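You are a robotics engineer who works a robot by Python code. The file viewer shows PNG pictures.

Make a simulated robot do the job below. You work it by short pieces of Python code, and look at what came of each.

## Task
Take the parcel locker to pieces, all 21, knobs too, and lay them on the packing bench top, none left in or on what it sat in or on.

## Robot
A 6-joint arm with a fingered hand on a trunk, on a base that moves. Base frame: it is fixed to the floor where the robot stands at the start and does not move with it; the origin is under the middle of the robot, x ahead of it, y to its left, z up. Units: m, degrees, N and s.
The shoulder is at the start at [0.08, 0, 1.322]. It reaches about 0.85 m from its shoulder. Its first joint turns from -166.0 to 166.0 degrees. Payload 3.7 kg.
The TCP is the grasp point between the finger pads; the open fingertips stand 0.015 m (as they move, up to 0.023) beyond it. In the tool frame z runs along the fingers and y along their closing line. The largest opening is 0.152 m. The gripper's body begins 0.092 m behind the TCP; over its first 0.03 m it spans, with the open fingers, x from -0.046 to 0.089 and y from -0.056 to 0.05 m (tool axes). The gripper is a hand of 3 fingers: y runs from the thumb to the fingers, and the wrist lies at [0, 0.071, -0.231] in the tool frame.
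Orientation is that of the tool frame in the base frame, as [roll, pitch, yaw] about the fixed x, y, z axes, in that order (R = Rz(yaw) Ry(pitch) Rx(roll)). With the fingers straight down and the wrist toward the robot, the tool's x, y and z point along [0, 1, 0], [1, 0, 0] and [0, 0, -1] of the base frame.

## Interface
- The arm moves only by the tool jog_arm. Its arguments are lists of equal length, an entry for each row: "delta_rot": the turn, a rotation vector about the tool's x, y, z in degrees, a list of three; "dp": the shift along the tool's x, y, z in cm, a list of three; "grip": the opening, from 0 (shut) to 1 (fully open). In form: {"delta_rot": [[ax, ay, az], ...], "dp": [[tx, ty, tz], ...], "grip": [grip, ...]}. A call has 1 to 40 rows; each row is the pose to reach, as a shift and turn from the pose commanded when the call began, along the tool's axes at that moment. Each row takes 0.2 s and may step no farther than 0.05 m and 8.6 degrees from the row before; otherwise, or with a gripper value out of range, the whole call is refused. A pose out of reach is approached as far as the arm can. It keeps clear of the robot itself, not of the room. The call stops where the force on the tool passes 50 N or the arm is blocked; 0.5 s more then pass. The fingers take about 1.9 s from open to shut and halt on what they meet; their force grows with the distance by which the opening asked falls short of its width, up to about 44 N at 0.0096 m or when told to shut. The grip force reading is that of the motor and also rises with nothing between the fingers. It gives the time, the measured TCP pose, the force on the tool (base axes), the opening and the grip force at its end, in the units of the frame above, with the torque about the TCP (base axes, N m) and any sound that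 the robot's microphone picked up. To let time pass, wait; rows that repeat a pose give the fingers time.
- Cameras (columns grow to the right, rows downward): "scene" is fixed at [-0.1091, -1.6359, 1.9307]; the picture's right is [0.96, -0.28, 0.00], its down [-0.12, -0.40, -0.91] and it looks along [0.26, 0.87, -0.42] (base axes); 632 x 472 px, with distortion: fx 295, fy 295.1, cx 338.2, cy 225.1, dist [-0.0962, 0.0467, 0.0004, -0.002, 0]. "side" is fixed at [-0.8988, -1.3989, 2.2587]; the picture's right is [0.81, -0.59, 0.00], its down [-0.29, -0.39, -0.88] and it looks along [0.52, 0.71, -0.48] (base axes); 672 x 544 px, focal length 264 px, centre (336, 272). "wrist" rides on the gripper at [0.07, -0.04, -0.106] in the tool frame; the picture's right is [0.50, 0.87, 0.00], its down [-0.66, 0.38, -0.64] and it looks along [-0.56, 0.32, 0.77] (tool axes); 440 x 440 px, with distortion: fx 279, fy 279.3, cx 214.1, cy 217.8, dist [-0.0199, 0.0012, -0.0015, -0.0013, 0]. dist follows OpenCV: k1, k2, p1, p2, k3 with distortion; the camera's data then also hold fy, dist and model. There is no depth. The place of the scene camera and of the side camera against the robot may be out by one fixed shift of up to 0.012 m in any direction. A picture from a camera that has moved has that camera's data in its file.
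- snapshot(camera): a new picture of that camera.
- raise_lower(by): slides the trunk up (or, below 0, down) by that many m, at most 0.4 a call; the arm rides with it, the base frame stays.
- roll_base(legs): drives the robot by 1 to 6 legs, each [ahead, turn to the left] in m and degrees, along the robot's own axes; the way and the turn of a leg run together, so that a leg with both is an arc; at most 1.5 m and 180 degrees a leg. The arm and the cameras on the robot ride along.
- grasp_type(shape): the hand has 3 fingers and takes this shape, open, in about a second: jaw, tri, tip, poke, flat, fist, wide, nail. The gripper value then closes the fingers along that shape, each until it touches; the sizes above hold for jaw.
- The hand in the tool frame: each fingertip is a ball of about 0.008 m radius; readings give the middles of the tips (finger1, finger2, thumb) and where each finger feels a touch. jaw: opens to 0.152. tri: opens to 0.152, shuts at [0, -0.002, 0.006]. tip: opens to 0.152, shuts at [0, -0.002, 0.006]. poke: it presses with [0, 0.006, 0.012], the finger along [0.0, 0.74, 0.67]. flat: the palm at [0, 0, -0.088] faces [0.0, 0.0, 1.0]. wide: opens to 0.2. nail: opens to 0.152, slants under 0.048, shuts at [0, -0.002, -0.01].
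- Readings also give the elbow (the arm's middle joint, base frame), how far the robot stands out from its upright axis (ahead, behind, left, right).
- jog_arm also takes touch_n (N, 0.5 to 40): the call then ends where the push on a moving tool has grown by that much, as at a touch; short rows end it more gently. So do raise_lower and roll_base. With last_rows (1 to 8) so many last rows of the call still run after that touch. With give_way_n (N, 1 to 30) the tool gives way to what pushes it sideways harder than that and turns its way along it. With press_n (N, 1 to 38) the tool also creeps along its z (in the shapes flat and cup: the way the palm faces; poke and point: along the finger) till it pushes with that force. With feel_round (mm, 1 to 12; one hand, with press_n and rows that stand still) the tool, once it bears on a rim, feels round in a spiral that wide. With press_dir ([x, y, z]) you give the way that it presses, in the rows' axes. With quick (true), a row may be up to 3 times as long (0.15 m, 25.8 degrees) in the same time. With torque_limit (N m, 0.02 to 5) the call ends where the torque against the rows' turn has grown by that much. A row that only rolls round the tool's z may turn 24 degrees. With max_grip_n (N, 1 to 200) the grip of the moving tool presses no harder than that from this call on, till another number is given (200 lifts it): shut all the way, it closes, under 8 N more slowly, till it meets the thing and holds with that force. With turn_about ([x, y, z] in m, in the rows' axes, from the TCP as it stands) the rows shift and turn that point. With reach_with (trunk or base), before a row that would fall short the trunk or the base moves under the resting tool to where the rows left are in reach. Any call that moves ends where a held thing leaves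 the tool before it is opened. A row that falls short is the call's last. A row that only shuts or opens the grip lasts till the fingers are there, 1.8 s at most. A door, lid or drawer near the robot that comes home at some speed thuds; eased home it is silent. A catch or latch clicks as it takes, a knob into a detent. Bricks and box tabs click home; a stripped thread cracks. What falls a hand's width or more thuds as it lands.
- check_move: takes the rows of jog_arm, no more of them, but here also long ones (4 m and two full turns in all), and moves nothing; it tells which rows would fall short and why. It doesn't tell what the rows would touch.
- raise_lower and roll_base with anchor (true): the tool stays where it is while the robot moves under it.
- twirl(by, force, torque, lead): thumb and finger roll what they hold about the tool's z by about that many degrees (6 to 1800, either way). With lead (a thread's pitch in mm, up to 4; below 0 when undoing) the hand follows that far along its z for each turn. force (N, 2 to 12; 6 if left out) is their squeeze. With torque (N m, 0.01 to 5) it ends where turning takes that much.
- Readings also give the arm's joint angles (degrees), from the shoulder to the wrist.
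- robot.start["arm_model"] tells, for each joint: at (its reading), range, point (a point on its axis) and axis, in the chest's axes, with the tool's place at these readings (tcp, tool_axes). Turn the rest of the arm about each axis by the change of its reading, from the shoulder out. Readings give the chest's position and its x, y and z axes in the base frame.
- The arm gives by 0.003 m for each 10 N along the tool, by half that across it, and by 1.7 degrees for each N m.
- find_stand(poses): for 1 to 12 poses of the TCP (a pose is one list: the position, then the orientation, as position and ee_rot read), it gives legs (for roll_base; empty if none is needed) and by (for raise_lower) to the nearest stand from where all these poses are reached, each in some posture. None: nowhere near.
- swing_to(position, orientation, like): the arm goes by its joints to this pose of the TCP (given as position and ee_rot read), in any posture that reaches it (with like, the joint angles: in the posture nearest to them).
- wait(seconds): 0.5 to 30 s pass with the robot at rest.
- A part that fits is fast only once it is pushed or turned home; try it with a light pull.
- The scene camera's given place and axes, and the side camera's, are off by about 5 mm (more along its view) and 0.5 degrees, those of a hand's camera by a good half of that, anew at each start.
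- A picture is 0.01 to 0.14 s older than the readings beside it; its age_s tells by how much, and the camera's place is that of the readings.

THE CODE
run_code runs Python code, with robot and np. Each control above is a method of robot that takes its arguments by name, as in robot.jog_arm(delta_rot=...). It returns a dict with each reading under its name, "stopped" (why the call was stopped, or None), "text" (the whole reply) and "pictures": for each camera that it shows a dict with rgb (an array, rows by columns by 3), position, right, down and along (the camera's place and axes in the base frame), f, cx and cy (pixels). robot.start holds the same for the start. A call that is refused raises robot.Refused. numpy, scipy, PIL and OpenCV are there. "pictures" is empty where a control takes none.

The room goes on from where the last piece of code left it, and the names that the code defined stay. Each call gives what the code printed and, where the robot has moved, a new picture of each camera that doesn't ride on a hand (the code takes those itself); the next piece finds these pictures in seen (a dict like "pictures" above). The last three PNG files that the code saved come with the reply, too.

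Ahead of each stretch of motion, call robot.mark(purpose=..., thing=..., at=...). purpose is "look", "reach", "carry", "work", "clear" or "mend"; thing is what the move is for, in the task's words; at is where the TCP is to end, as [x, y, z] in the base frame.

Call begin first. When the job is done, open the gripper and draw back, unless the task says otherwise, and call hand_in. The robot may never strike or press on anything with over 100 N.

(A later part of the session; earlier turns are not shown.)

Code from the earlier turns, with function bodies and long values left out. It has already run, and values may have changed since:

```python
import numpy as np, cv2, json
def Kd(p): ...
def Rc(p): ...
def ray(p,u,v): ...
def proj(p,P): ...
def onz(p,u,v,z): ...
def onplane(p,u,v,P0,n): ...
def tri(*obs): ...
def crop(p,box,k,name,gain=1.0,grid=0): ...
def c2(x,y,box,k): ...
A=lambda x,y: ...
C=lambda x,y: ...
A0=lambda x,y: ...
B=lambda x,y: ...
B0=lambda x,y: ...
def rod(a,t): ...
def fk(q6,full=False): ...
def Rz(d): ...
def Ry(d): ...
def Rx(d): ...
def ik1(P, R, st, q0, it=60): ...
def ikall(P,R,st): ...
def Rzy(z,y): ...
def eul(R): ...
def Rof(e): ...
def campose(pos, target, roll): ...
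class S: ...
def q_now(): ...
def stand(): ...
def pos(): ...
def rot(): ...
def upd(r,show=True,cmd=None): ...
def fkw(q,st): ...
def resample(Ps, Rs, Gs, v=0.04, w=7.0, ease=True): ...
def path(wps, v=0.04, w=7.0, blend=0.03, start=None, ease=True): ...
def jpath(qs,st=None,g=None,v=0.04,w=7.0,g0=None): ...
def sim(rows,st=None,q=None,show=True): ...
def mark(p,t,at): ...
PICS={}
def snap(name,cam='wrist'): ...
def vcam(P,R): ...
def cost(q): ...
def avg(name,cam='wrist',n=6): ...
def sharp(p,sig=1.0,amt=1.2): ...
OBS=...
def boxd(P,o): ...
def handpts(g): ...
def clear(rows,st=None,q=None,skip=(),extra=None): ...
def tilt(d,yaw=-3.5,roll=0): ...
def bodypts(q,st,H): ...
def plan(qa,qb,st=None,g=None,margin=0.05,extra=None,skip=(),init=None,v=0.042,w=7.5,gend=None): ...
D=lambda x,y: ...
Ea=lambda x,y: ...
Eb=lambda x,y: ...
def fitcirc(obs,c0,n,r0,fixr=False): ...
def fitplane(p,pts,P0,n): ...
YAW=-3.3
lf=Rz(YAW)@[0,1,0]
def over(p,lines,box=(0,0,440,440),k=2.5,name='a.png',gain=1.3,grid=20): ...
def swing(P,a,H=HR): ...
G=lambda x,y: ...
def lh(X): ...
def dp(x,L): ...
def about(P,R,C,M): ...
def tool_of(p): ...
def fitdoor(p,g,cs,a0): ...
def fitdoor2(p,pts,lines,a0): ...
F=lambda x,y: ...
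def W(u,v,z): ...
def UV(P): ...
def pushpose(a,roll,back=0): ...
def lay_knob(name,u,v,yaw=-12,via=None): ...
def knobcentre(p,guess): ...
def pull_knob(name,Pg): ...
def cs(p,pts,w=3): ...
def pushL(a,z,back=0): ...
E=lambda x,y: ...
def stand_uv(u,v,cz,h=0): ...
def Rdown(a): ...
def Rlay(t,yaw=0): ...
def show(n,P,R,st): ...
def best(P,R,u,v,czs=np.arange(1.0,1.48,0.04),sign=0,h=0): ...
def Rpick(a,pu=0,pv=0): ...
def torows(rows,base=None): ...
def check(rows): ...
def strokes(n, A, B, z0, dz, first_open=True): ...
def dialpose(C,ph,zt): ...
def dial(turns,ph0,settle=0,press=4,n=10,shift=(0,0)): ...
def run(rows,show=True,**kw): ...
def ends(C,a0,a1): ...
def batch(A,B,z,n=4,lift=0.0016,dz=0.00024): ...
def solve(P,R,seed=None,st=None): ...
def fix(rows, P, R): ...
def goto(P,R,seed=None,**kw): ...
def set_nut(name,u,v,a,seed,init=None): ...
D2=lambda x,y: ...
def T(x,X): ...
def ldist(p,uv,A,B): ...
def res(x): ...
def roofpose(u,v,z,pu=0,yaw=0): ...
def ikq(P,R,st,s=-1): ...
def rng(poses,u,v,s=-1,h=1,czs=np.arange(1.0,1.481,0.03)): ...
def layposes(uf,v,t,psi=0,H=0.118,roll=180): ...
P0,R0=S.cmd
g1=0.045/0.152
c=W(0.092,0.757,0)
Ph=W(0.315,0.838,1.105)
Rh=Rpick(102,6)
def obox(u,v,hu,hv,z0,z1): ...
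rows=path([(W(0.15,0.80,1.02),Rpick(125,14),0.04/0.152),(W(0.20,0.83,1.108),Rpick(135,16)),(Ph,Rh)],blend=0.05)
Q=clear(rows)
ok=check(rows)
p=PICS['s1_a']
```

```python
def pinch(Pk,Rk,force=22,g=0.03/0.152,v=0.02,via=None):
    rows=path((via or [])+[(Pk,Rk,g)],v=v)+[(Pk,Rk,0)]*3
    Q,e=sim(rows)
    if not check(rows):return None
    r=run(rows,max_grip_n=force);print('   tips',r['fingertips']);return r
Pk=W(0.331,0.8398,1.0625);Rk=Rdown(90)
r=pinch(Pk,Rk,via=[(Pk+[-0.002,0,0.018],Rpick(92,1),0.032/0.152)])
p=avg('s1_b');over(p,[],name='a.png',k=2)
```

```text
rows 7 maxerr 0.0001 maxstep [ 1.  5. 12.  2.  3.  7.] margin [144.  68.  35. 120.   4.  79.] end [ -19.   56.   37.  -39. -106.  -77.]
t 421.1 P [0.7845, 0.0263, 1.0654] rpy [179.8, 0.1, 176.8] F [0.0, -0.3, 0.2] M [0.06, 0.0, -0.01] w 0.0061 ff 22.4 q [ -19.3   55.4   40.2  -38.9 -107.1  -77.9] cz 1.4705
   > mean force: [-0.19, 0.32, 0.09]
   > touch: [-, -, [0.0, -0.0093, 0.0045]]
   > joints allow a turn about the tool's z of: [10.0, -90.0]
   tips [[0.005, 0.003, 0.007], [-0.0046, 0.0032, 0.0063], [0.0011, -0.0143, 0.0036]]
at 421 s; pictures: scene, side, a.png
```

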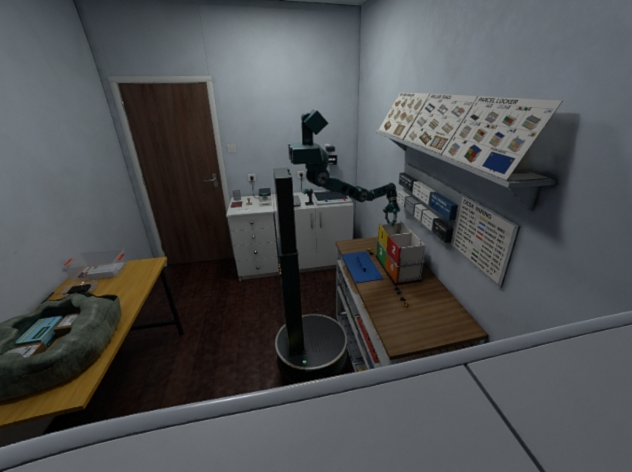

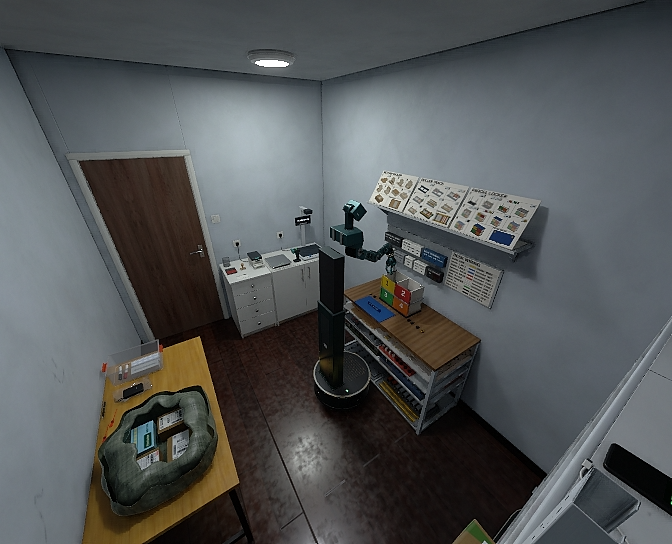

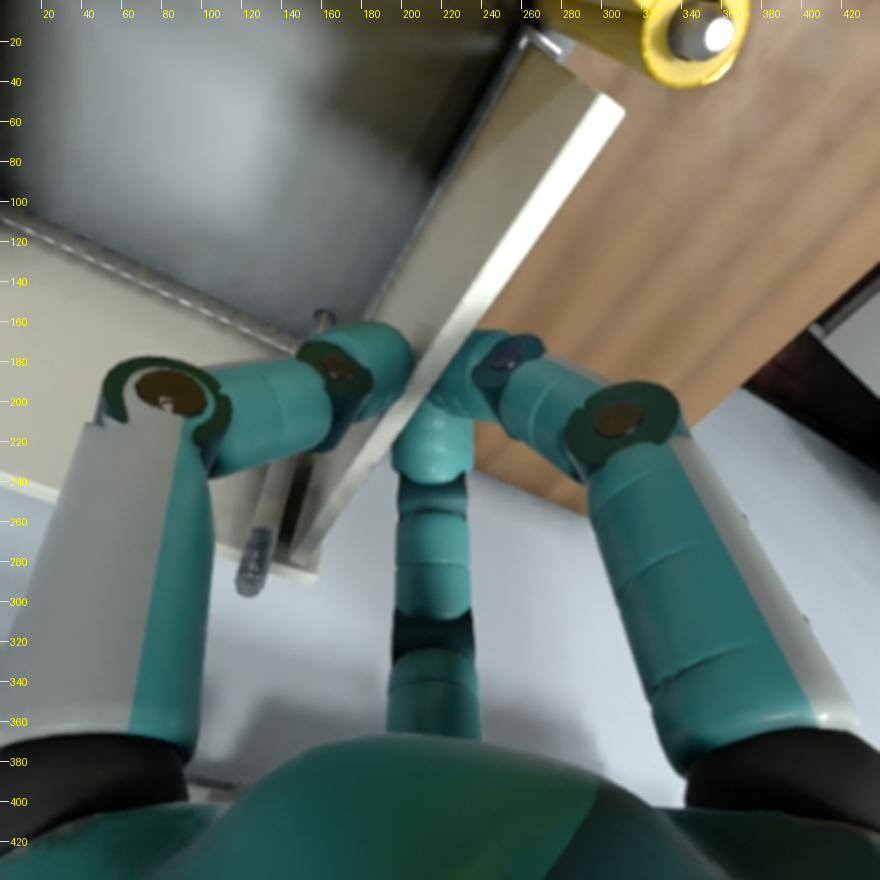

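```python
pa,pb=PICS['s1_a'],PICS['s1_b']
for nm,a,b in(('front in',(745,213),(602,94)),('front out',(759,232),(625,113)),('rodtop',(826,174),(718,35)),('B end',(357,592),(317,582)),('M rod',(413,316),(323,316))):
    X,e=tri((pa,*D(*a)),(pb,*D2(*b)));print(nm,np.round(UV(X),4),e)
for b in((602,94),(625,113),(292,557),(303,565),(437,335),(452,350)):
    X=onz(pb,*D2(*b),1.066);print(np.round(UV(X),4),np.round(rot().T@(X-pos()),4))
print(UV(pos()),S.r['text'])
crop(pb,(140,130,300,290),6,'a.png',1.3,10)
```

```text
front in [0.259  0.83   1.0767] [0.0023, 0.0023]
front out [0.2594 0.8359 1.0732] [0.0021, 0.0021]
rodtop [0.2448 0.8404 1.0687] [0.0002, 0.0002]
B end [0.4206 0.8456 1.0579] [0.0008, 0.0008]
M rod [0.3864 0.8177 0.9493] [0.0005, 0.0005]
[0.26   0.8312 1.066 ] [ 0.0708 -0.0074 -0.0007]
[0.2602 0.8365 1.066 ] [ 0.0706 -0.0021 -0.0007]
[0.4015 0.8315 1.066 ] [-0.0707 -0.0074 -0.0005]
[0.4036 0.8359 1.066 ] [-0.0728 -0.003  -0.0005]
[0.3129 0.8306 1.066 ] [ 0.0179 -0.0081 -0.0007]
[0.3144 0.8354 1.066 ] [ 0.0163 -0.0033 -0.0006]
[0.3308 0.8387 1.0654] time: 421.1
position: [0.7845, 0.0263, 1.0654]
ee_rot: [179.8, 0.1, 176.8]
force: [0.0, -0.3, 0.2]
mean force: [-0.19, 0.32, 0.09]
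moment: [0.06, 0.0, -0.01]
width: 0.0061
finger_force: 22.4
shape: tip
fingertips: [[0.005, 0.003, 0.007], [-0.0046, 0.0032, 0.0063], [0.0011, -0.0143, 0.0036]]
touch: [-, -, [0.0, -0.0093, 0.0045]]
joint angles: [-19.3, 55.4, 0.0, 40.2, -38.9, -107.1, -77.9]
elbow: [0.5353, 0.0216, 1.3029]
joints allow a turn about the tool's z of: [10.0, -90.0]
trunk travel left (down, up): [-0.831, 0.009]
robot x, y, heading: [0.1659, -0.0626, -2.3]
stands out: [0.666, 0.268, 0.304, 0.304]
chest position: [0.1677, -0.0649, 1.4705]
chest axes: [[0.9992, -0.0412, -0.0001], [0.0412, 0.9992, -0.0002], [0.0001, 0.0002, 1.0]]
at 421 s; pictures: a.png
```

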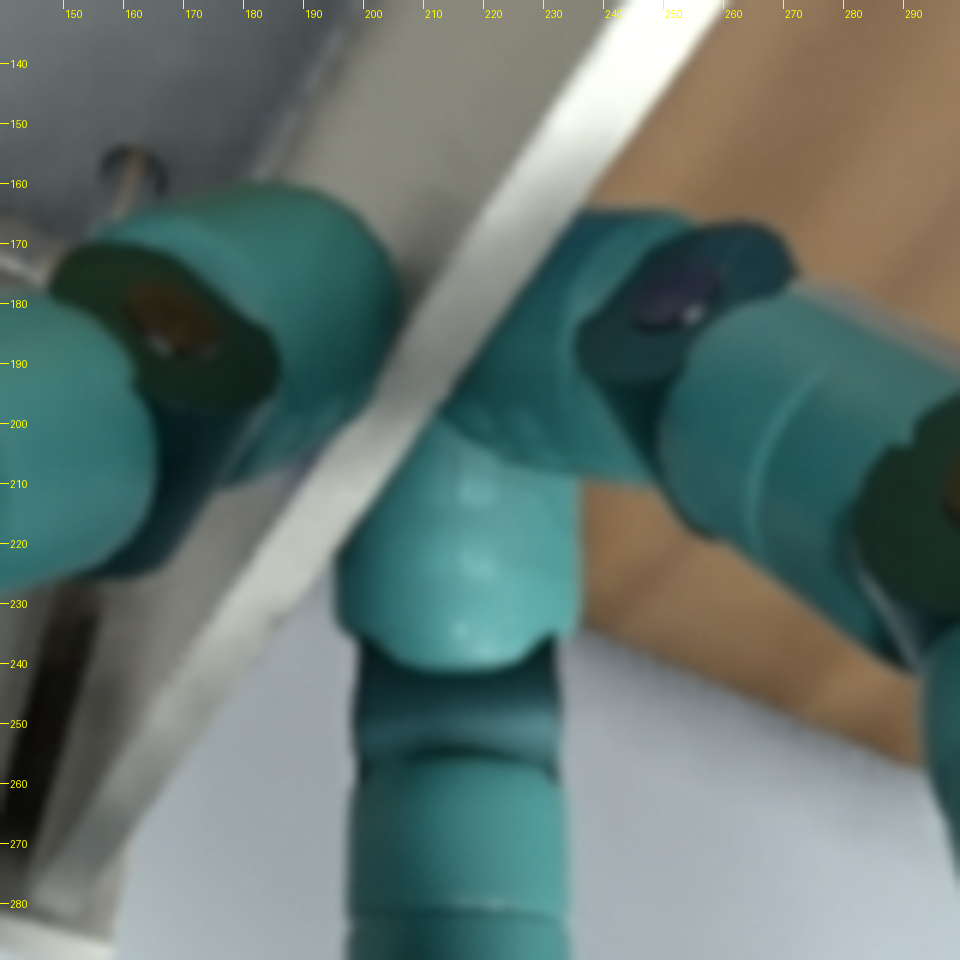

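```python
P0,R0=S.cmd
mark('carry','upper left side wall',W(0.412,1.082,0.824))
rows=[(P0+[0,0,d],R0,0) for d in(0.004,0.009,0.014,0.019)]
r=run(rows,touch_n=8);print(r['fingertips'])
p=avg('s1_c');over(p,[],name='a.png',k=2)
sc=avg('sc_r','scene',8);crop(sc,(360,190,450,290),9,'b.png',1.6,10)
```

```text
t 422.3 P [0.7838, 0.0277, 1.0853] rpy [179.9, 0.2, 176.8] F [0.4, -0.5, -0.6] M [-0.05, -0.01, -0.01] w 0.006 ff 22.2 q [ -19.4   55.5   44.2  -39.9 -110.3  -80.5] cz 1.4705
   > touch: [-, -, [0.0003, -0.0092, 0.0047]]
   > joints allow a turn about the tool's z of: [20.0, -90.0]
[[0.005, 0.003, 0.007], [-0.0046, 0.0032, 0.0063], [0.0011, -0.0143, 0.0036]]
at 422 s; pictures: scene, side, a.png, b.png
```

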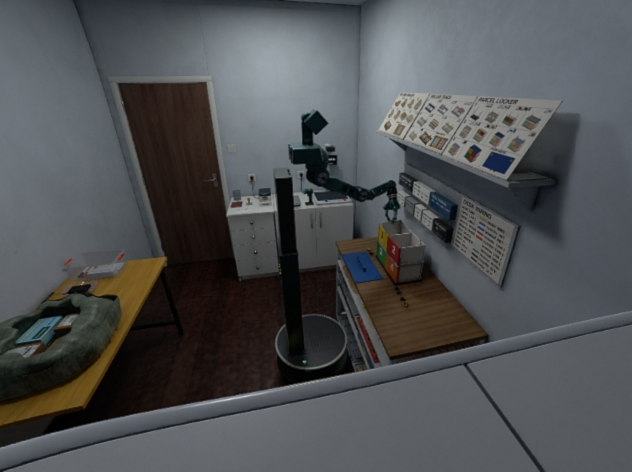

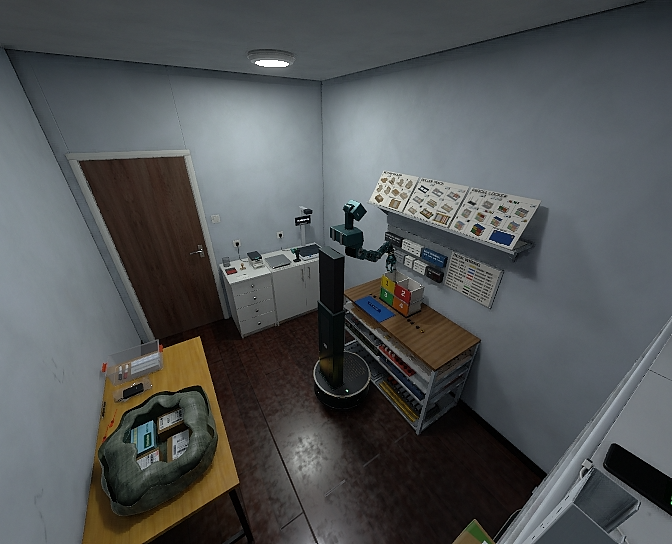

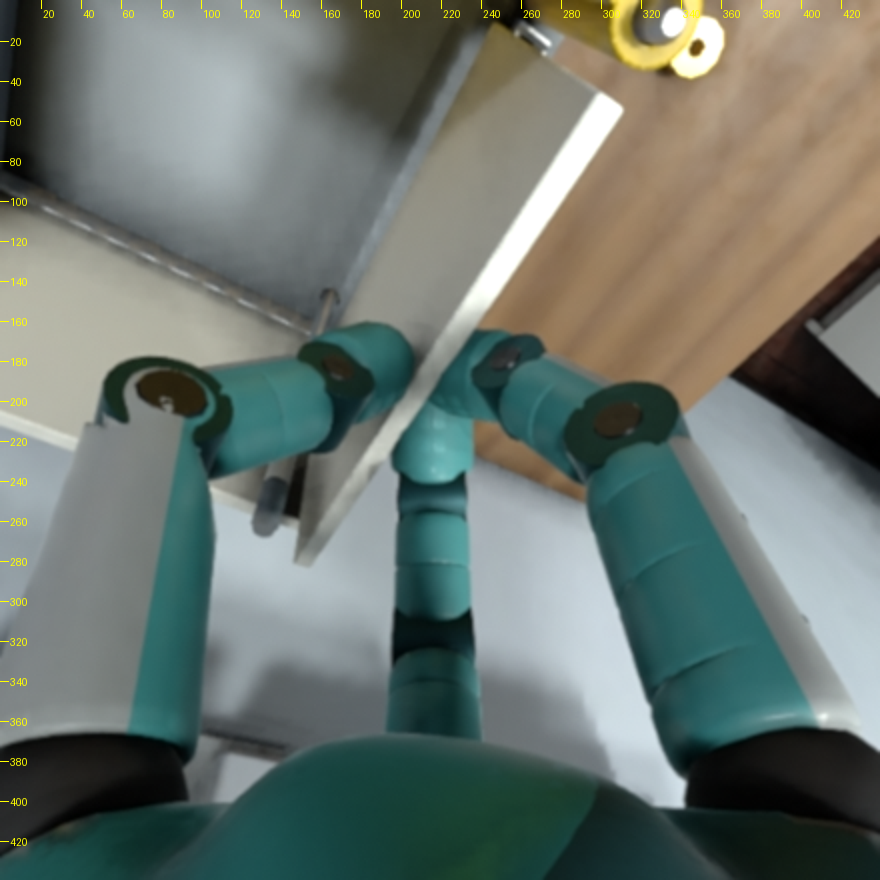

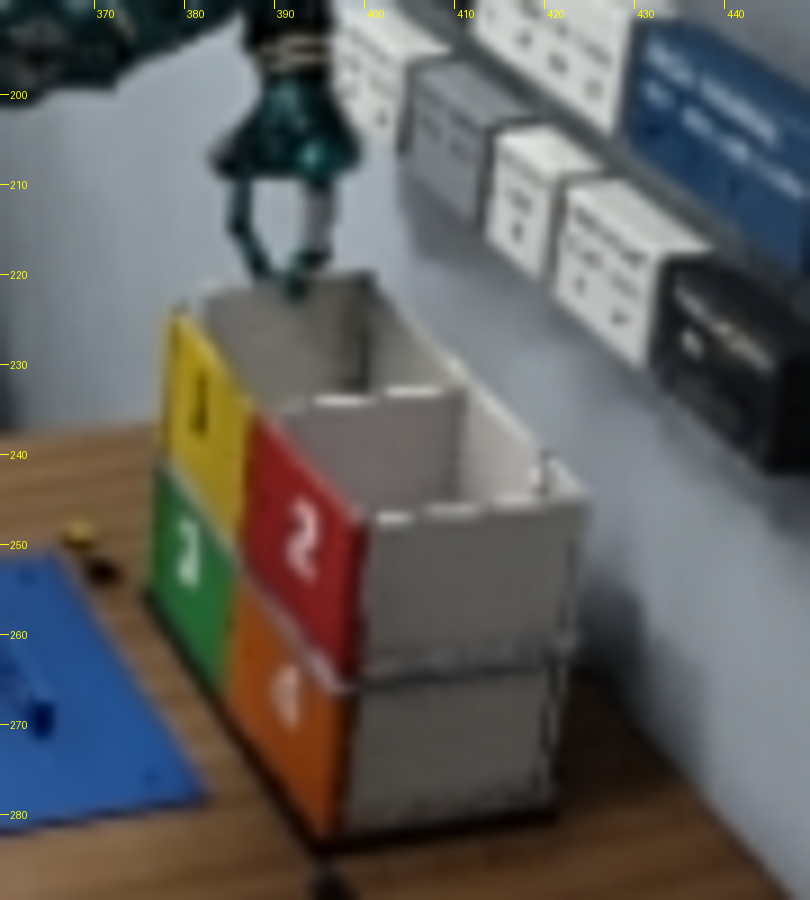

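```python
def intool(p,xy,axis,val,P=None,R=None,Dk=None):
    P=pos() if P is None else P;R=rot() if R is None else R
    X=onplane(p,*(Dk or D2)(*xy),P+R[:,axis]*val,R[:,axis]);return (R.T@(X-P)).round(4)
p=PICS['s1_c']
print(intool(p,(493,25),0,0.0707),intool(p,(599,92),0,0.0707),intool(p,(623,109),0,0.0707))
crop(p,(200,0,330,100),8,'a.png',1.5,10)
def platepts(x0,x1,ytop=-0.005,yfoot=-0.012,z0=-0.001,z1=0.117,n=5):
    return np.array([[x,ytop+(yfoot-ytop)*t,z0+(z1-z0)*t] for x in np.linspace(x0,x1,n) for t in(0,0.5,1)])
```

```text
[ 0.0707 -0.1247 -0.8379] [0.0707 0.0392 0.1592] [0.0707 0.0404 0.1261]
at 422 s; pictures: a.png
```

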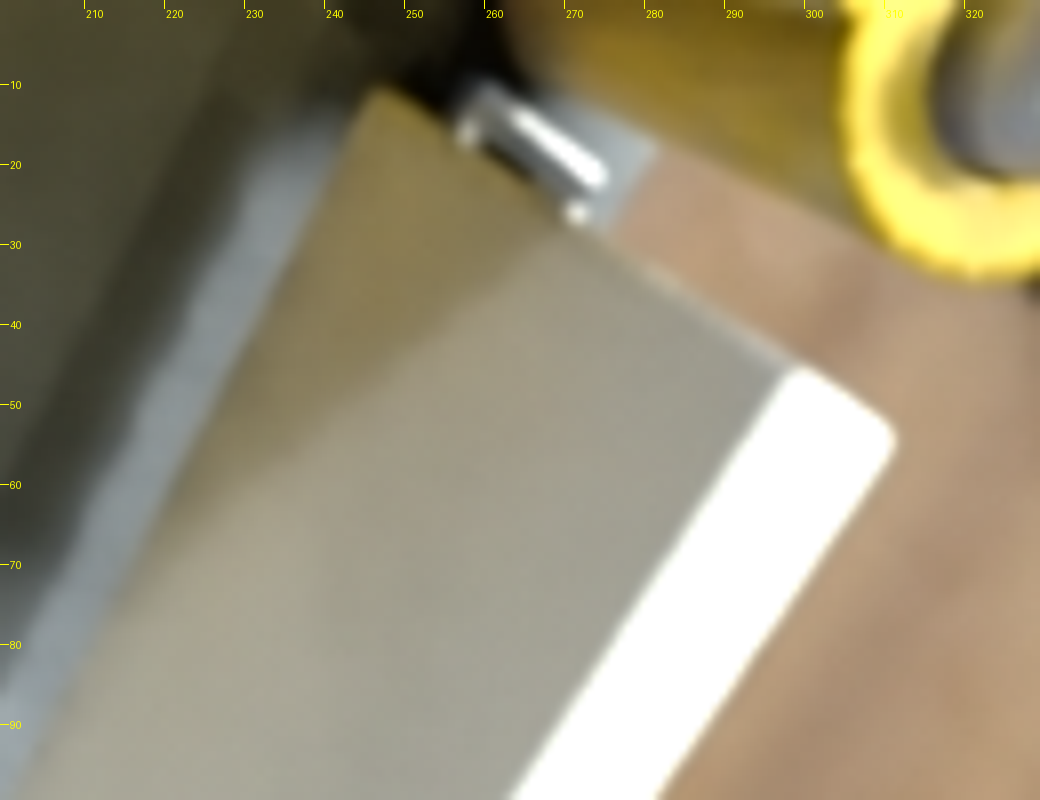

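```python
print(intool(p,(494,21),2,0.117),intool(p,(599,92),2,-0.001))
def lay_geo(uf,v,t,psi=0,yfoot=-0.008,zfoot=0.117,xc=0,H=0.118,roll=180,R=None):
    # foot edge's middle at (uf,v); returns touch-down pose and the arc down
    R=tilt(t,YAW+psi,roll) if R is None else R;d=Rz(YAW+psi)@[1,0,0];F=W(uf,v,0.8005)
    P1=F-R@[xc,yfoot,zfoot]
    E0=P1+R@[xc,-0.003,zfoot-H];a0=np.arcsin((E0[2]-F[2])/H)
    def arc(s,zend=0.8235):
        off=R@np.array([xc,-0.003+0.0075*s,zfoot-H-0.002*s]);a1=np.arcsin((zend+(R@[xc,0.0045,zfoot-H-0.002])[2]-F[2])/H)
        a=a0+(a1-a0)*s;return F+H*(-d*np.cos(a)+np.array([0,0,np.sin(a)]))-off
    return R,d,P1,arc
ex=platepts(-0.072,0.072)
R,d,P1,arc=lay_geo(0.532,1.082,42)
for cz in(1.17,1.15,1.13):
    st=stand()[:3]+(cz,)
    print(cz,[ikq(P,R,st) for P in(P1-d*0.04+[0,0,0.02],P1,arc(1))])
print(UV(P1),UV(arc(0)),UV(arc(1)))
DZ=0.32
Pp=P1-d*0.045+[0,0,0.018+DZ]
P0,R0=S.cmd
Pm=P0+lf*0.05+[0,0,0.006];Rm=Rpick(100,3,4)
qm=solve(Pm,Rm);qp=solve(Pp,R,[-42,45,50,-80,-40,-100])
rows=path([(Pm,Rm,0)],v=0.02,ease=False)[:-1]+[(Pm,Rm,0)]
r2=plan(qm,qp,margin=0.04,extra=ex,g=0);rows+=r2[:-1]+[(Pp,R,0)]
Q=clear(rows,extra=ex);print(check(rows));print(Q.round(0));print(np.round([UV(P) for P,R_,g in rows],3))
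```

```text
[ 0.0685 -0.0163  0.117 ] [ 0.0692 -0.0094 -0.001 ]
1.17 [[-43, 46, 60, -71, -47, -114], [-40, 54, 39, -84, -41, -97], [-41, 51, 34, -92, -42, -85]]
1.15 [[-43, 46, 63, -68, -48, -119], [-40, 53, 44, -78, -42, -104], [-41, 50, 41, -86, -42, -94]]
1.13 [[-43, 47, 66, -66, -49, -123], [-40, 54, 48, -74, -43, -110], [-41, 49, 47, -81, -43, -101]]
[0.4397 1.082  0.8728] [0.4398 1.082  0.8728] [0.4212 1.082  0.8235]
rows 17 maxerr 0.0001 maxstep [3. 1. 3. 3. 5. 4.] margin [121.  69.  43.  96.   7.  53.] end [ -43.   46.   64.  -68.  -49. -119.]
  clearance {'wall': (0.06, 18), 'boxes': (0.04, 27), 'locker': (-0.007, 27), 'rodRL': (0.029, 18), 'rodFL': (0.013, 26)}
True
[[ -19.   56.   44.  -40. -110.  -80.]
 [ -20.   55.   45.  -39. -108.  -82.]
 [ -22.   54.   48.  -39. -108.  -83.]
 [ -23.   53.   51.  -38. -106.  -85.]
 [ -25.   53.   52.  -38. -104.  -86.]
 [ -27.   53.   54.  -39. -101.  -89.]
 [ -30.   52.   56.  -40.  -97.  -91.]
 [ -32.   52.   58.  -42.  -92.  -93.]
 [ -34.   51.   59.  -44.  -87.  -95.]
 [ -36.   50.   60.  -47.  -82.  -97.]
 [ -37.   50.   61.  -49.  -77.  -99.]
 [ -39.   49.   62.  -52.  -72. -102.]
 [ -40.   48.   62.  -55.  -67. -104.]
 [ -41.   48.   63.  -58.  -63. -107.]
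 [ -42.   47.   63.  -61.  -58. -110.]
 [ -42.   46.   64.  -64.  -54. -114.]
 [ -43.   46.   64.  -67.  -50. -118.]
 [ -43.   46.   64.  -68.  -49. -119.]]
[[0.331 0.856 1.084]
 [0.331 0.873 1.086]
 [0.331 0.89  1.088]
 [0.336 0.907 1.094]
 [0.343 0.934 1.105]
 [0.349 0.959 1.115]
 [0.356 0.982 1.124]
 [0.362 1.001 1.132]
 [0.368 1.018 1.141]
 [0.374 1.033 1.149]
 [0.378 1.046 1.157]
 [0.382 1.057 1.166]
 [0.385 1.066 1.175]
 [0.388 1.073 1.185]
 [0.391 1.077 1.195]
 [0.394 1.081 1.206]
 [0.395 1.082 1.211]]
at 422 s; pictures: scene, side
```

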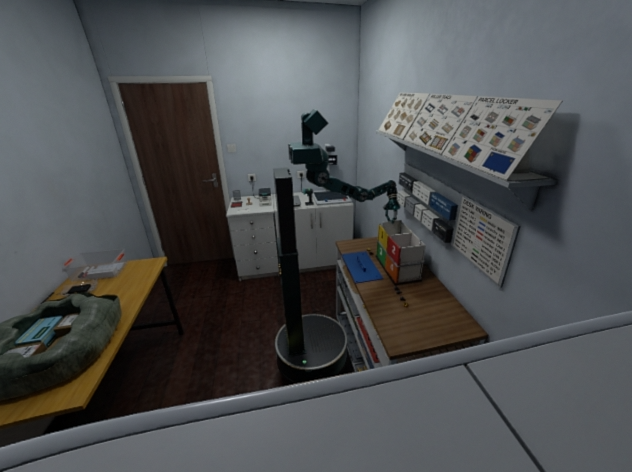

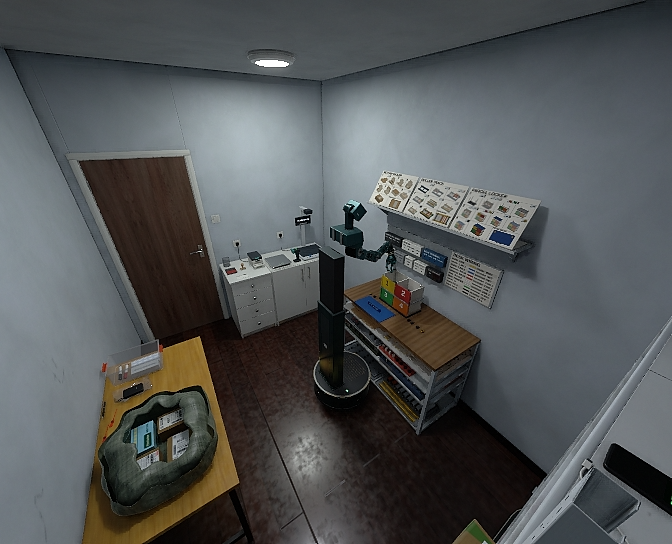

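```python
st=stand()[:3]+(stand()[3]-DZ,)
clear([(Pp-[0,0,DZ],R,0),(P1,R,0),(arc(1),R,0.17)],st=st,q=Q[-1])
r=run(rows)
if not r['stopped'] and r['width']>0.004:
    p=avg('s1_d');over(p,[],name='c.png',k=2)
    r=upd(robot.raise_lower(by=-DZ),cmd=(Pp-[0,0,DZ],R));print(r['fingertips'],S.cmd[0]-pos())
    p=avg('s1_e');over(p,[[W(0.544,0.9,0.8),W(0.544,1.15,0.8),W(0.3,1.15,0.8)]],name='a.png',k=2)
    sc=avg('sc_r','scene',8);crop(sc,(330,190,430,290),9,'b.png',1.6,10)
```

```text
rows 3 maxerr 0.0002 maxstep [ 3.  8. 20. 10.  7. 16.] margin [121.  71.  39.  78.  66.  53.] end [-41.  50.  41. -86. -42. -94.]
  clearance {'bench': (0.003, 0), 'wall': (0.091, 6), 'roof': (0.072, 13), 'rsign': (0.089, 13)}
t 426.2 P [0.8622, 0.2652, 1.2143] rpy [-132.1, 0.3, -93.4] F [-0.2, 0.7, -0.5] M [0.0, 0.04, 0.05] w 0.006 ff 21.5 q [ -43.4   45.7   65.1  -67.8  -49.  -119.8] cz 1.4705
   > touch: [-, -, [0.0001, -0.0091, 0.004]]
   > joints allow a turn about the tool's z of: [70.0, -30.0]
t 430.5 P [0.8623, 0.2651, 0.8956] rpy [-131.9, 0.4, -93.3] F [0.6, 1.0, -1.0] M [-0.03, 0.05, 0.04] w 0.006 ff 21.9 q [ -43.4   45.6   64.8  -68.2  -48.9 -119.1] cz 1.1523
   > touch: [-, -, [-0.0003, -0.0089, 0.0045]]
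[[0.005, 0.003, 0.007], [-0.0046, 0.0032, 0.0063], [0.0011, -0.0143, 0.0036]] [ 0.      0.0004 -0.0048]
at 430 s; pictures: scene, side, c.png, a.png, b.png
```

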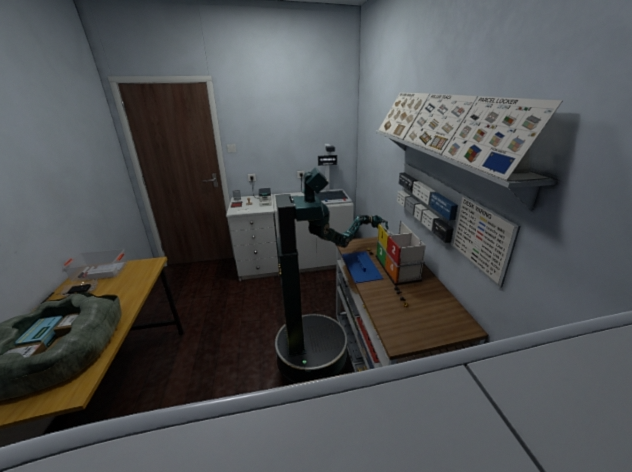

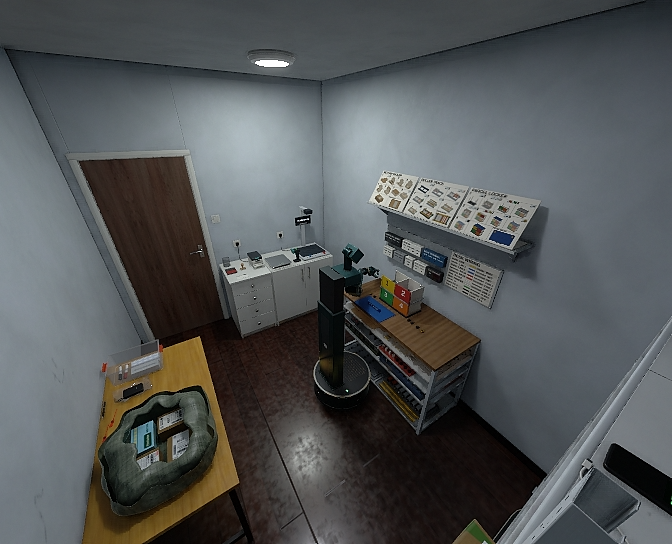

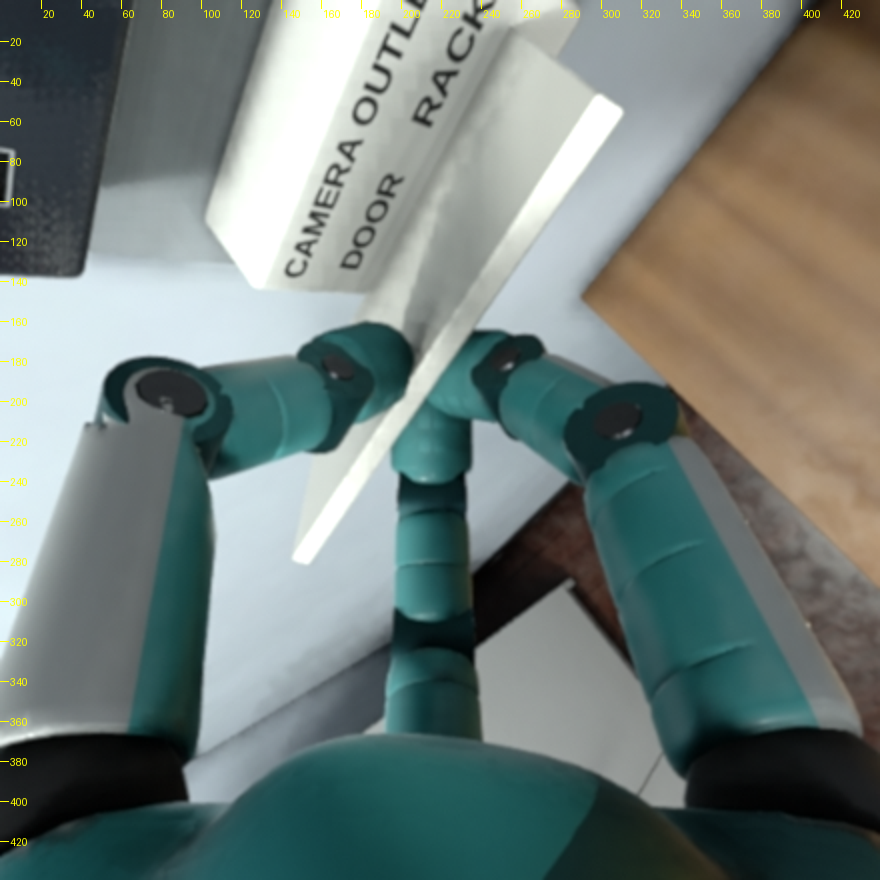

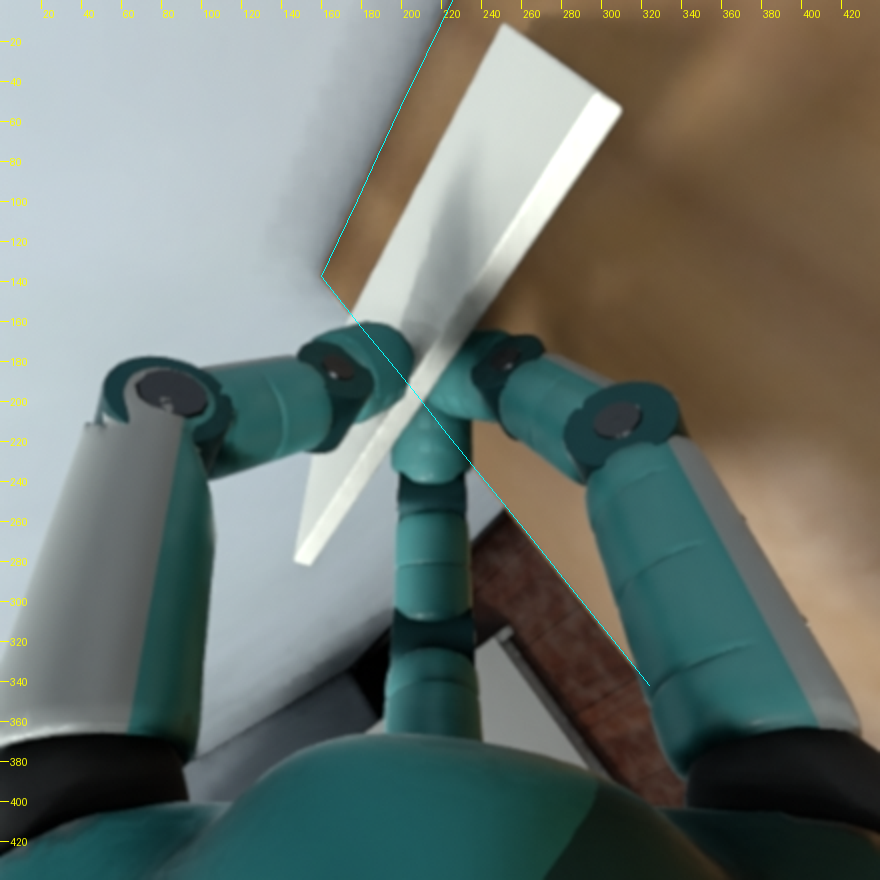

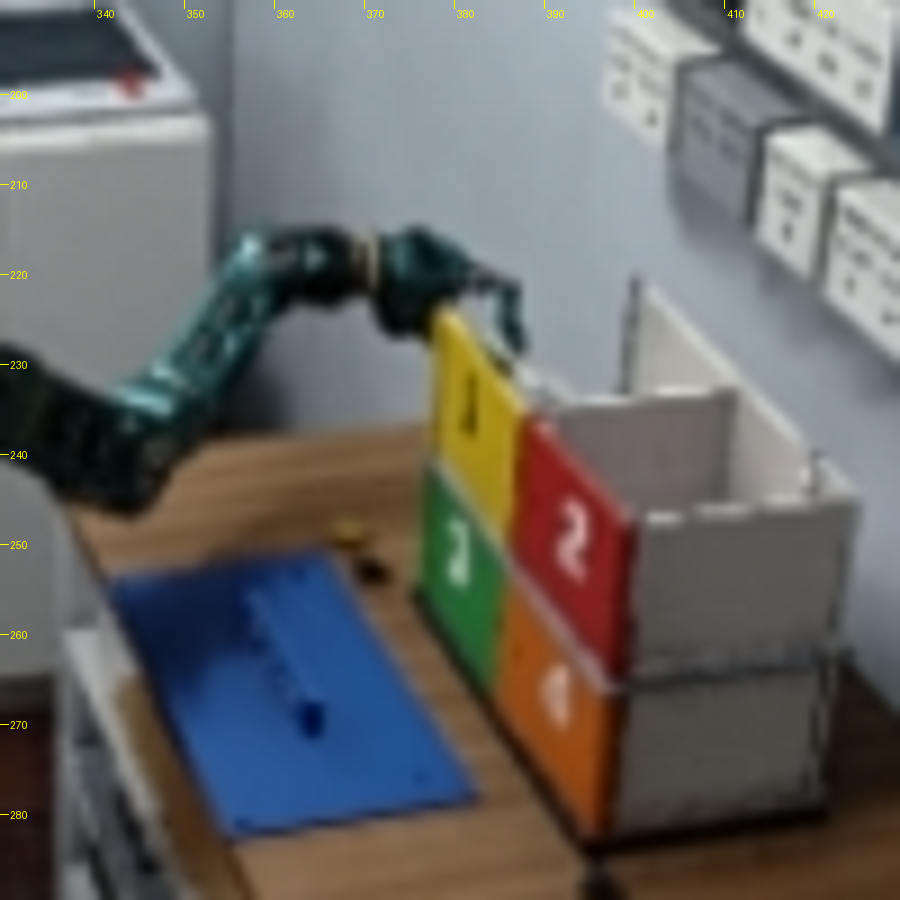

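```python
S.cmd=(S.cmd[0]+[0,0,0.0018],S.cmd[1])
def trunk(by):
    c0=S.r['chest position'][2];P,R=S.cmd;r=robot.raise_lower(by=float(by))
    return upd(r,cmd=(P+[0,0,r['chest position'][2]-c0],R))
ft=intool(PICS['s1_e'],(503,24),2,0.117);print(ft)
R,d,P1,arc=lay_geo(0.532,1.080,42,yfoot=ft[1]+0.005)
P1=P1-[0,0,0.001]
rows=path([(P1+[0,0,0.008]-d*0.005,R,0),(P1,R,0)],v=0.02,blend=0.01)
rows+=[(P1,R,0.014/0.152)]+[(arc(s),R,(0.014+0.012*s)/0.152) for s in(0.15,0.42,0.7,0.9,1.0)]
clear(rows)
if check(rows):
    r=run(rows);print(r['fingertips'],S.cmd[0]-pos())
    p=avg('s1_f');over(p,[[W(0.544,0.9,0.8),W(0.544,1.15,0.8),W(0.3,1.15,0.8)]],name='a.png',k=2)
```

```text
[ 0.0706 -0.0138  0.117 ]
rows 10 maxerr 0.0002 maxstep [1. 3. 7. 4. 2. 6.] margin [122.  71.  40.  78.  68.  55.] end [-41.  49.  42. -86. -42. -94.]
  clearance {'bench': (0.003, 0), 'wall': (0.087, 6), 'roof': (0.079, 13), 'rsign': (0.091, 13)}
t 433.5 P [0.8874, 0.2619, 0.8266] rpy [-131.9, 0.4, -93.3] F [-0.2, -0.8, 0.2] M [-0.01, -0.01, -0.01] w 0.0252 ff 0.0 q [-41.4  49.1  42.4 -85.6 -42.5 -93.9] cz 1.1523
   > joints allow a turn about the tool's z of: [20.0, -30.0]
[[0.019, 0.0107, 0.0068], [-0.0181, 0.0107, 0.0069], [-0.0004, -0.0213, 0.0053]] [ 0.0013  0.0001 -0.0031]
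at 434 s; pictures: scene, side, a.png
```

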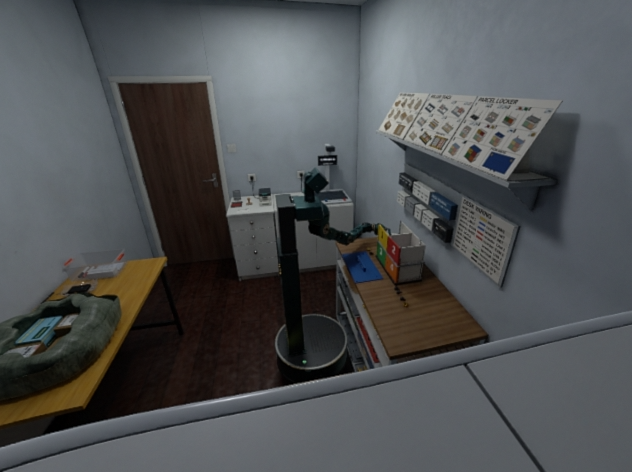

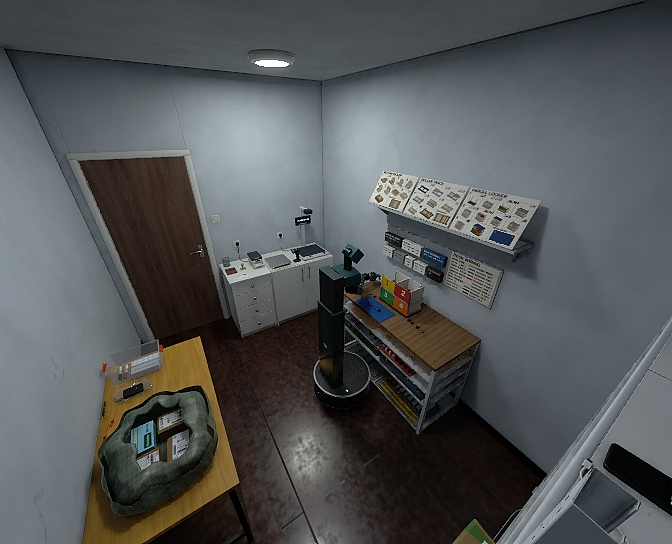

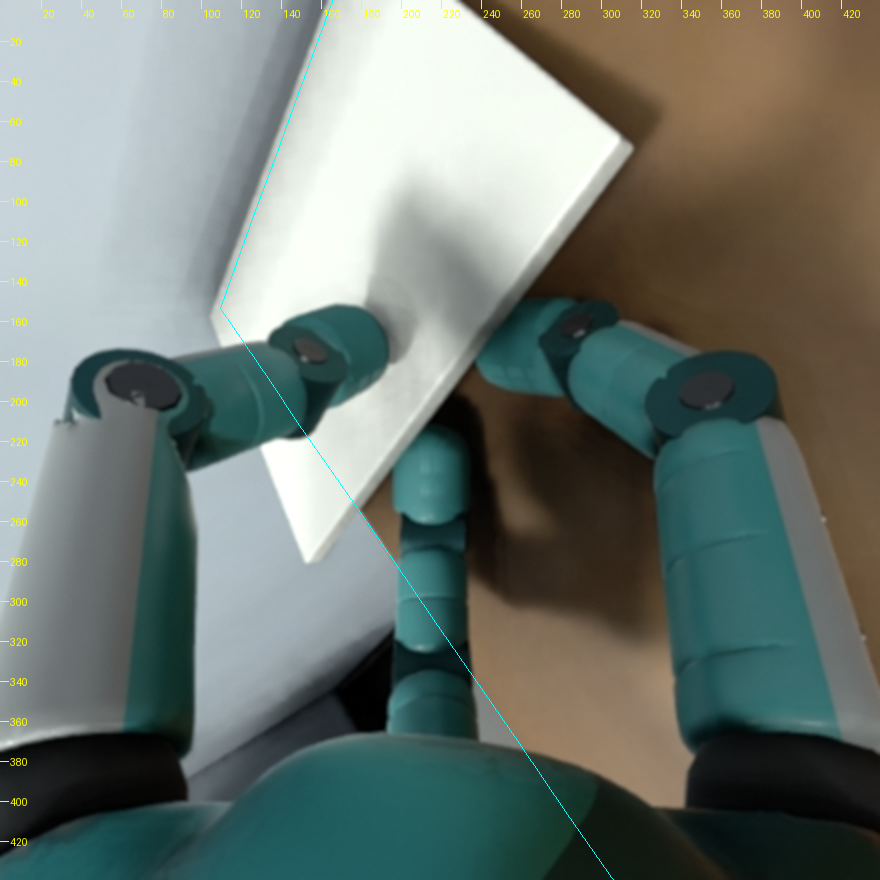

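```python
P0,R0=S.cmd;g=S.grip
mark('clear','upper left side wall',P0-d*0.04+[0,0,0.03])
rows=[(P0-d*0.006-[0,0,0.0015],R0,g),(P0-d*0.014-[0,0,0.002],R0,g),(P0-d*0.023-[0,0,0.001],R0,g),(P0-d*0.033+[0,0,0.008],R0,g),(P0-d*0.04+[0,0,0.028],R0,g)]
r=run(rows)
p=avg('s1_g');over(p,[[W(0.544,0.9,0.8),W(0.544,1.15,0.8),W(0.3,1.15,0.8)]],name='a.png',k=2)
```

```text
t 435.1 P [0.8496, 0.264, 0.8519] rpy [-132.0, 0.0, -93.3] F [-0.5, 0.3, 0.5] M [0.0, 0.03, 0.0] w 0.0254 ff 0.1 q [ -44.4   41.8   63.   -73.3  -47.9 -112. ] cz 1.1523
   > joints allow a turn about the tool's z of: [70.0, -30.0]
at 435 s; pictures: scene, side, a.png
```

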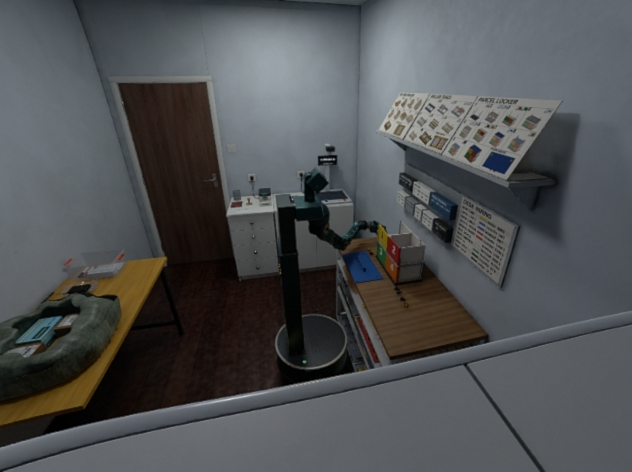

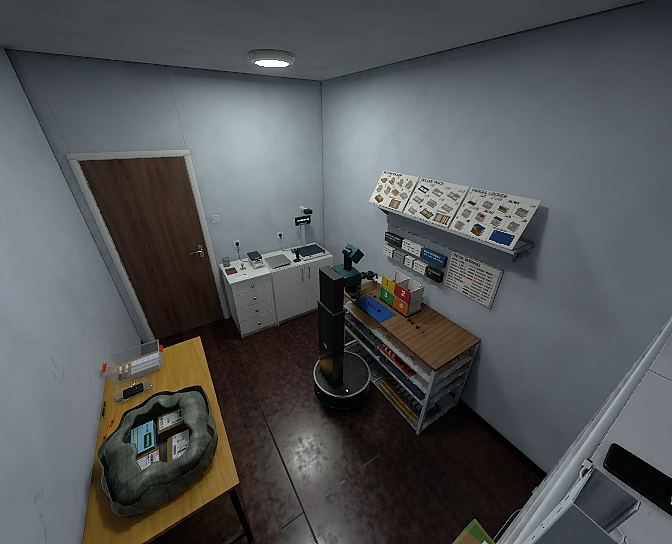

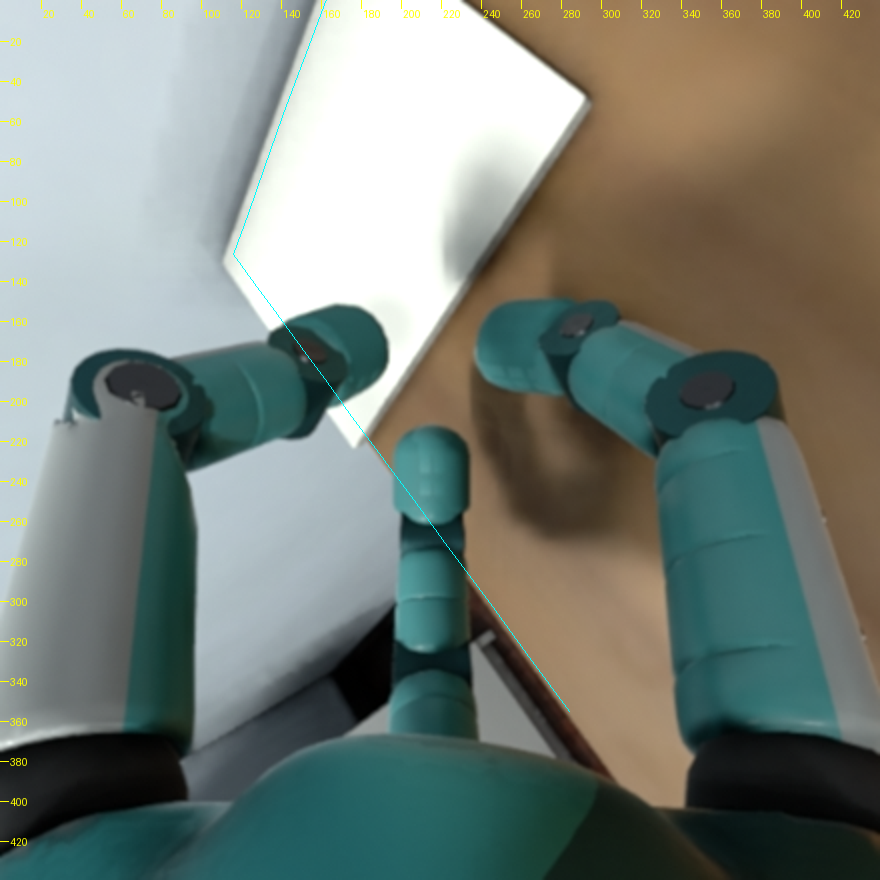

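```python
p=PICS['s1_g']
for xy in((586,96),(352,440),(223,261)):print(np.round(UV(onz(p,*D2(*xy),0.805)),4))
OBS.pop('locker')
def ubox(u0,u1,v0,v1,z1,z0=0.8): return obox((u0+u1)/2,(v0+v1)/2,(u1-u0)/2,(v1-v0)/2,z0,z1)
OBS.update(lower=ubox(0.233,0.422,0.492,0.849,0.958),D1=ubox(0.236,0.253,0.672,0.847,1.064),D2=ubox(0.232,0.253,0.494,0.669,1.064),Sm=ubox(0.259,0.403,0.666,0.675,1.066),Sr=ubox(0.259,0.403,0.498,0.508,1.066),Bu=ubox(0.403,0.413,0.5,0.841,1.066))
print(rng([(W(0.355,0.672,z),Rdown(90)) for z in(1.063,1.085)],-0.282,0.714))
print(rng([(W(0.331,0.504,z),Rdown(90)) for z in(1.063,1.085)],-0.282,0.714))
for uf,v in((0.535,0.96),(0.41,1.08)):print(rng(layposes(uf,v,42),-0.282,0.714))
DZ=0.30;st=stand()[:3]+(stand()[3]+DZ,)
Ph=W(0.345,0.672,1.105);Rh=Rpick(98,3)
qh=solve(Ph,Rh,[-2,45,65,-42,-107,-101],st);print(qh.round(0))
rows=plan(q_now(),qh,st=st,margin=0.04,gend=0.032/0.152)
Q=clear(rows,st=st);print(np.round([UV(P) for P,R_,g in rows],3))
```

```text
[0.4221 1.0118 0.805 ]
[0.4259 1.153  0.805 ]
[0.5426 1.1531 0.805 ]
1.39-1.48 best 1.48 m11 q[-2, 53, 47, -41, -100, -95] | top q[-2, 53, 47, -41, -100, -95]
1.24-1.48 best 1.42 m17 q[16, 54, 59, -39, -98, -116] | top q[16, 51, 51, -38, -90, -109]
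1.00-1.30 best 1.12 m29 q[-31, 32, 81, -55, -40, -132] | top q[-31, 37, 31, -118, -36, -56]
1.00-1.30 best 1.09 m34 q[-52, 32, 88, -67, -60, -127] | top q[-52, 33, 40, -100, -54, -71]
[  -2.   48.   69.  -42. -105. -109.]
rows 14 maxerr 0.0000 maxstep [5. 1. 1. 3. 6. 1.] margin [121.  75.  62.  92.  10.  58.] end [  -2.   48.   69.  -42. -105. -109.]
  clearance {'boxes': (0.069, 6), 'rodRL': (0.045, 3), 'rodRR': (0.111, 7), 'D1': (0.069, 0), 'D2': (0.07, 0), 'Sm': (0.023, 0), 'Bu': (0.043, 3)}
[[0.382 1.064 1.15 ]
 [0.385 1.032 1.146]
 [0.386 1.002 1.143]
 [0.386 0.972 1.142]
 [0.386 0.942 1.144]
 [0.385 0.913 1.147]
 [0.384 0.884 1.15 ]
 [0.382 0.854 1.152]
 [0.38  0.824 1.152]
 [0.376 0.791 1.149]
 [0.37  0.756 1.141]
 [0.361 0.72  1.128]
 [0.35  0.686 1.112]
 [0.345 0.672 1.105]]
at 435 s; pictures: none, as the robot has not moved
```

```python
mark('reach','upper middle wall',W(0.355,0.672,1.0625))
trunk(0.30)
rows=goto(Ph,Rh,qh,margin=0.04,gend=0.032/0.152)
clear(rows)
if check(rows):
    r=run(rows)
    p=avg('s2_a');over(p,[[W(0.259,0.6705,1.066),W(0.403,0.6705,1.066)],[W(0.408,0.5,1.066),W(0.408,0.84,1.066)]],name='a.png',k=2)
```

```text
t 439.3 P [0.8498, 0.2641, 1.1528] rpy [-132.0, 0.0, -93.2] F [-0.2, -0.1, 0.6] M [-0.01, -0.03, -0.01] w 0.0254 ff 0.1 q [ -44.4   41.9   63.4  -72.9  -48.  -112.8] cz 1.4488
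rows 14 maxerr 0.0000 maxstep [5. 1. 1. 3. 6. 1.] margin [121.  75.  62.  92.  10.  57.] end [  -2.   48.   69.  -42. -105. -110.]
  clearance {'boxes': (0.067, 6), 'rodRL': (0.044, 3), 'rodRR': (0.111, 7), 'rodFL': (0.119, 1), 'D1': (0.069, 0), 'D2': (0.07, 0), 'Sm': (0.023, 0), 'Bu': (0.043, 3)}
t 442.6 P [0.7904, -0.1416, 1.1073] rpy [-179.6, 2.8, -175.3] F [-0.2, -0.7, -0.4] M [0.0, -0.01, 0.02] w 0.0314 ff 0.0 q [  -2.2   48.2   69.4  -41.7 -105.6 -109.9] cz 1.4488
   > joints allow a turn about the tool's z of: [20.0, -70.0]
at 443 s; pictures: scene, side, a.png
```

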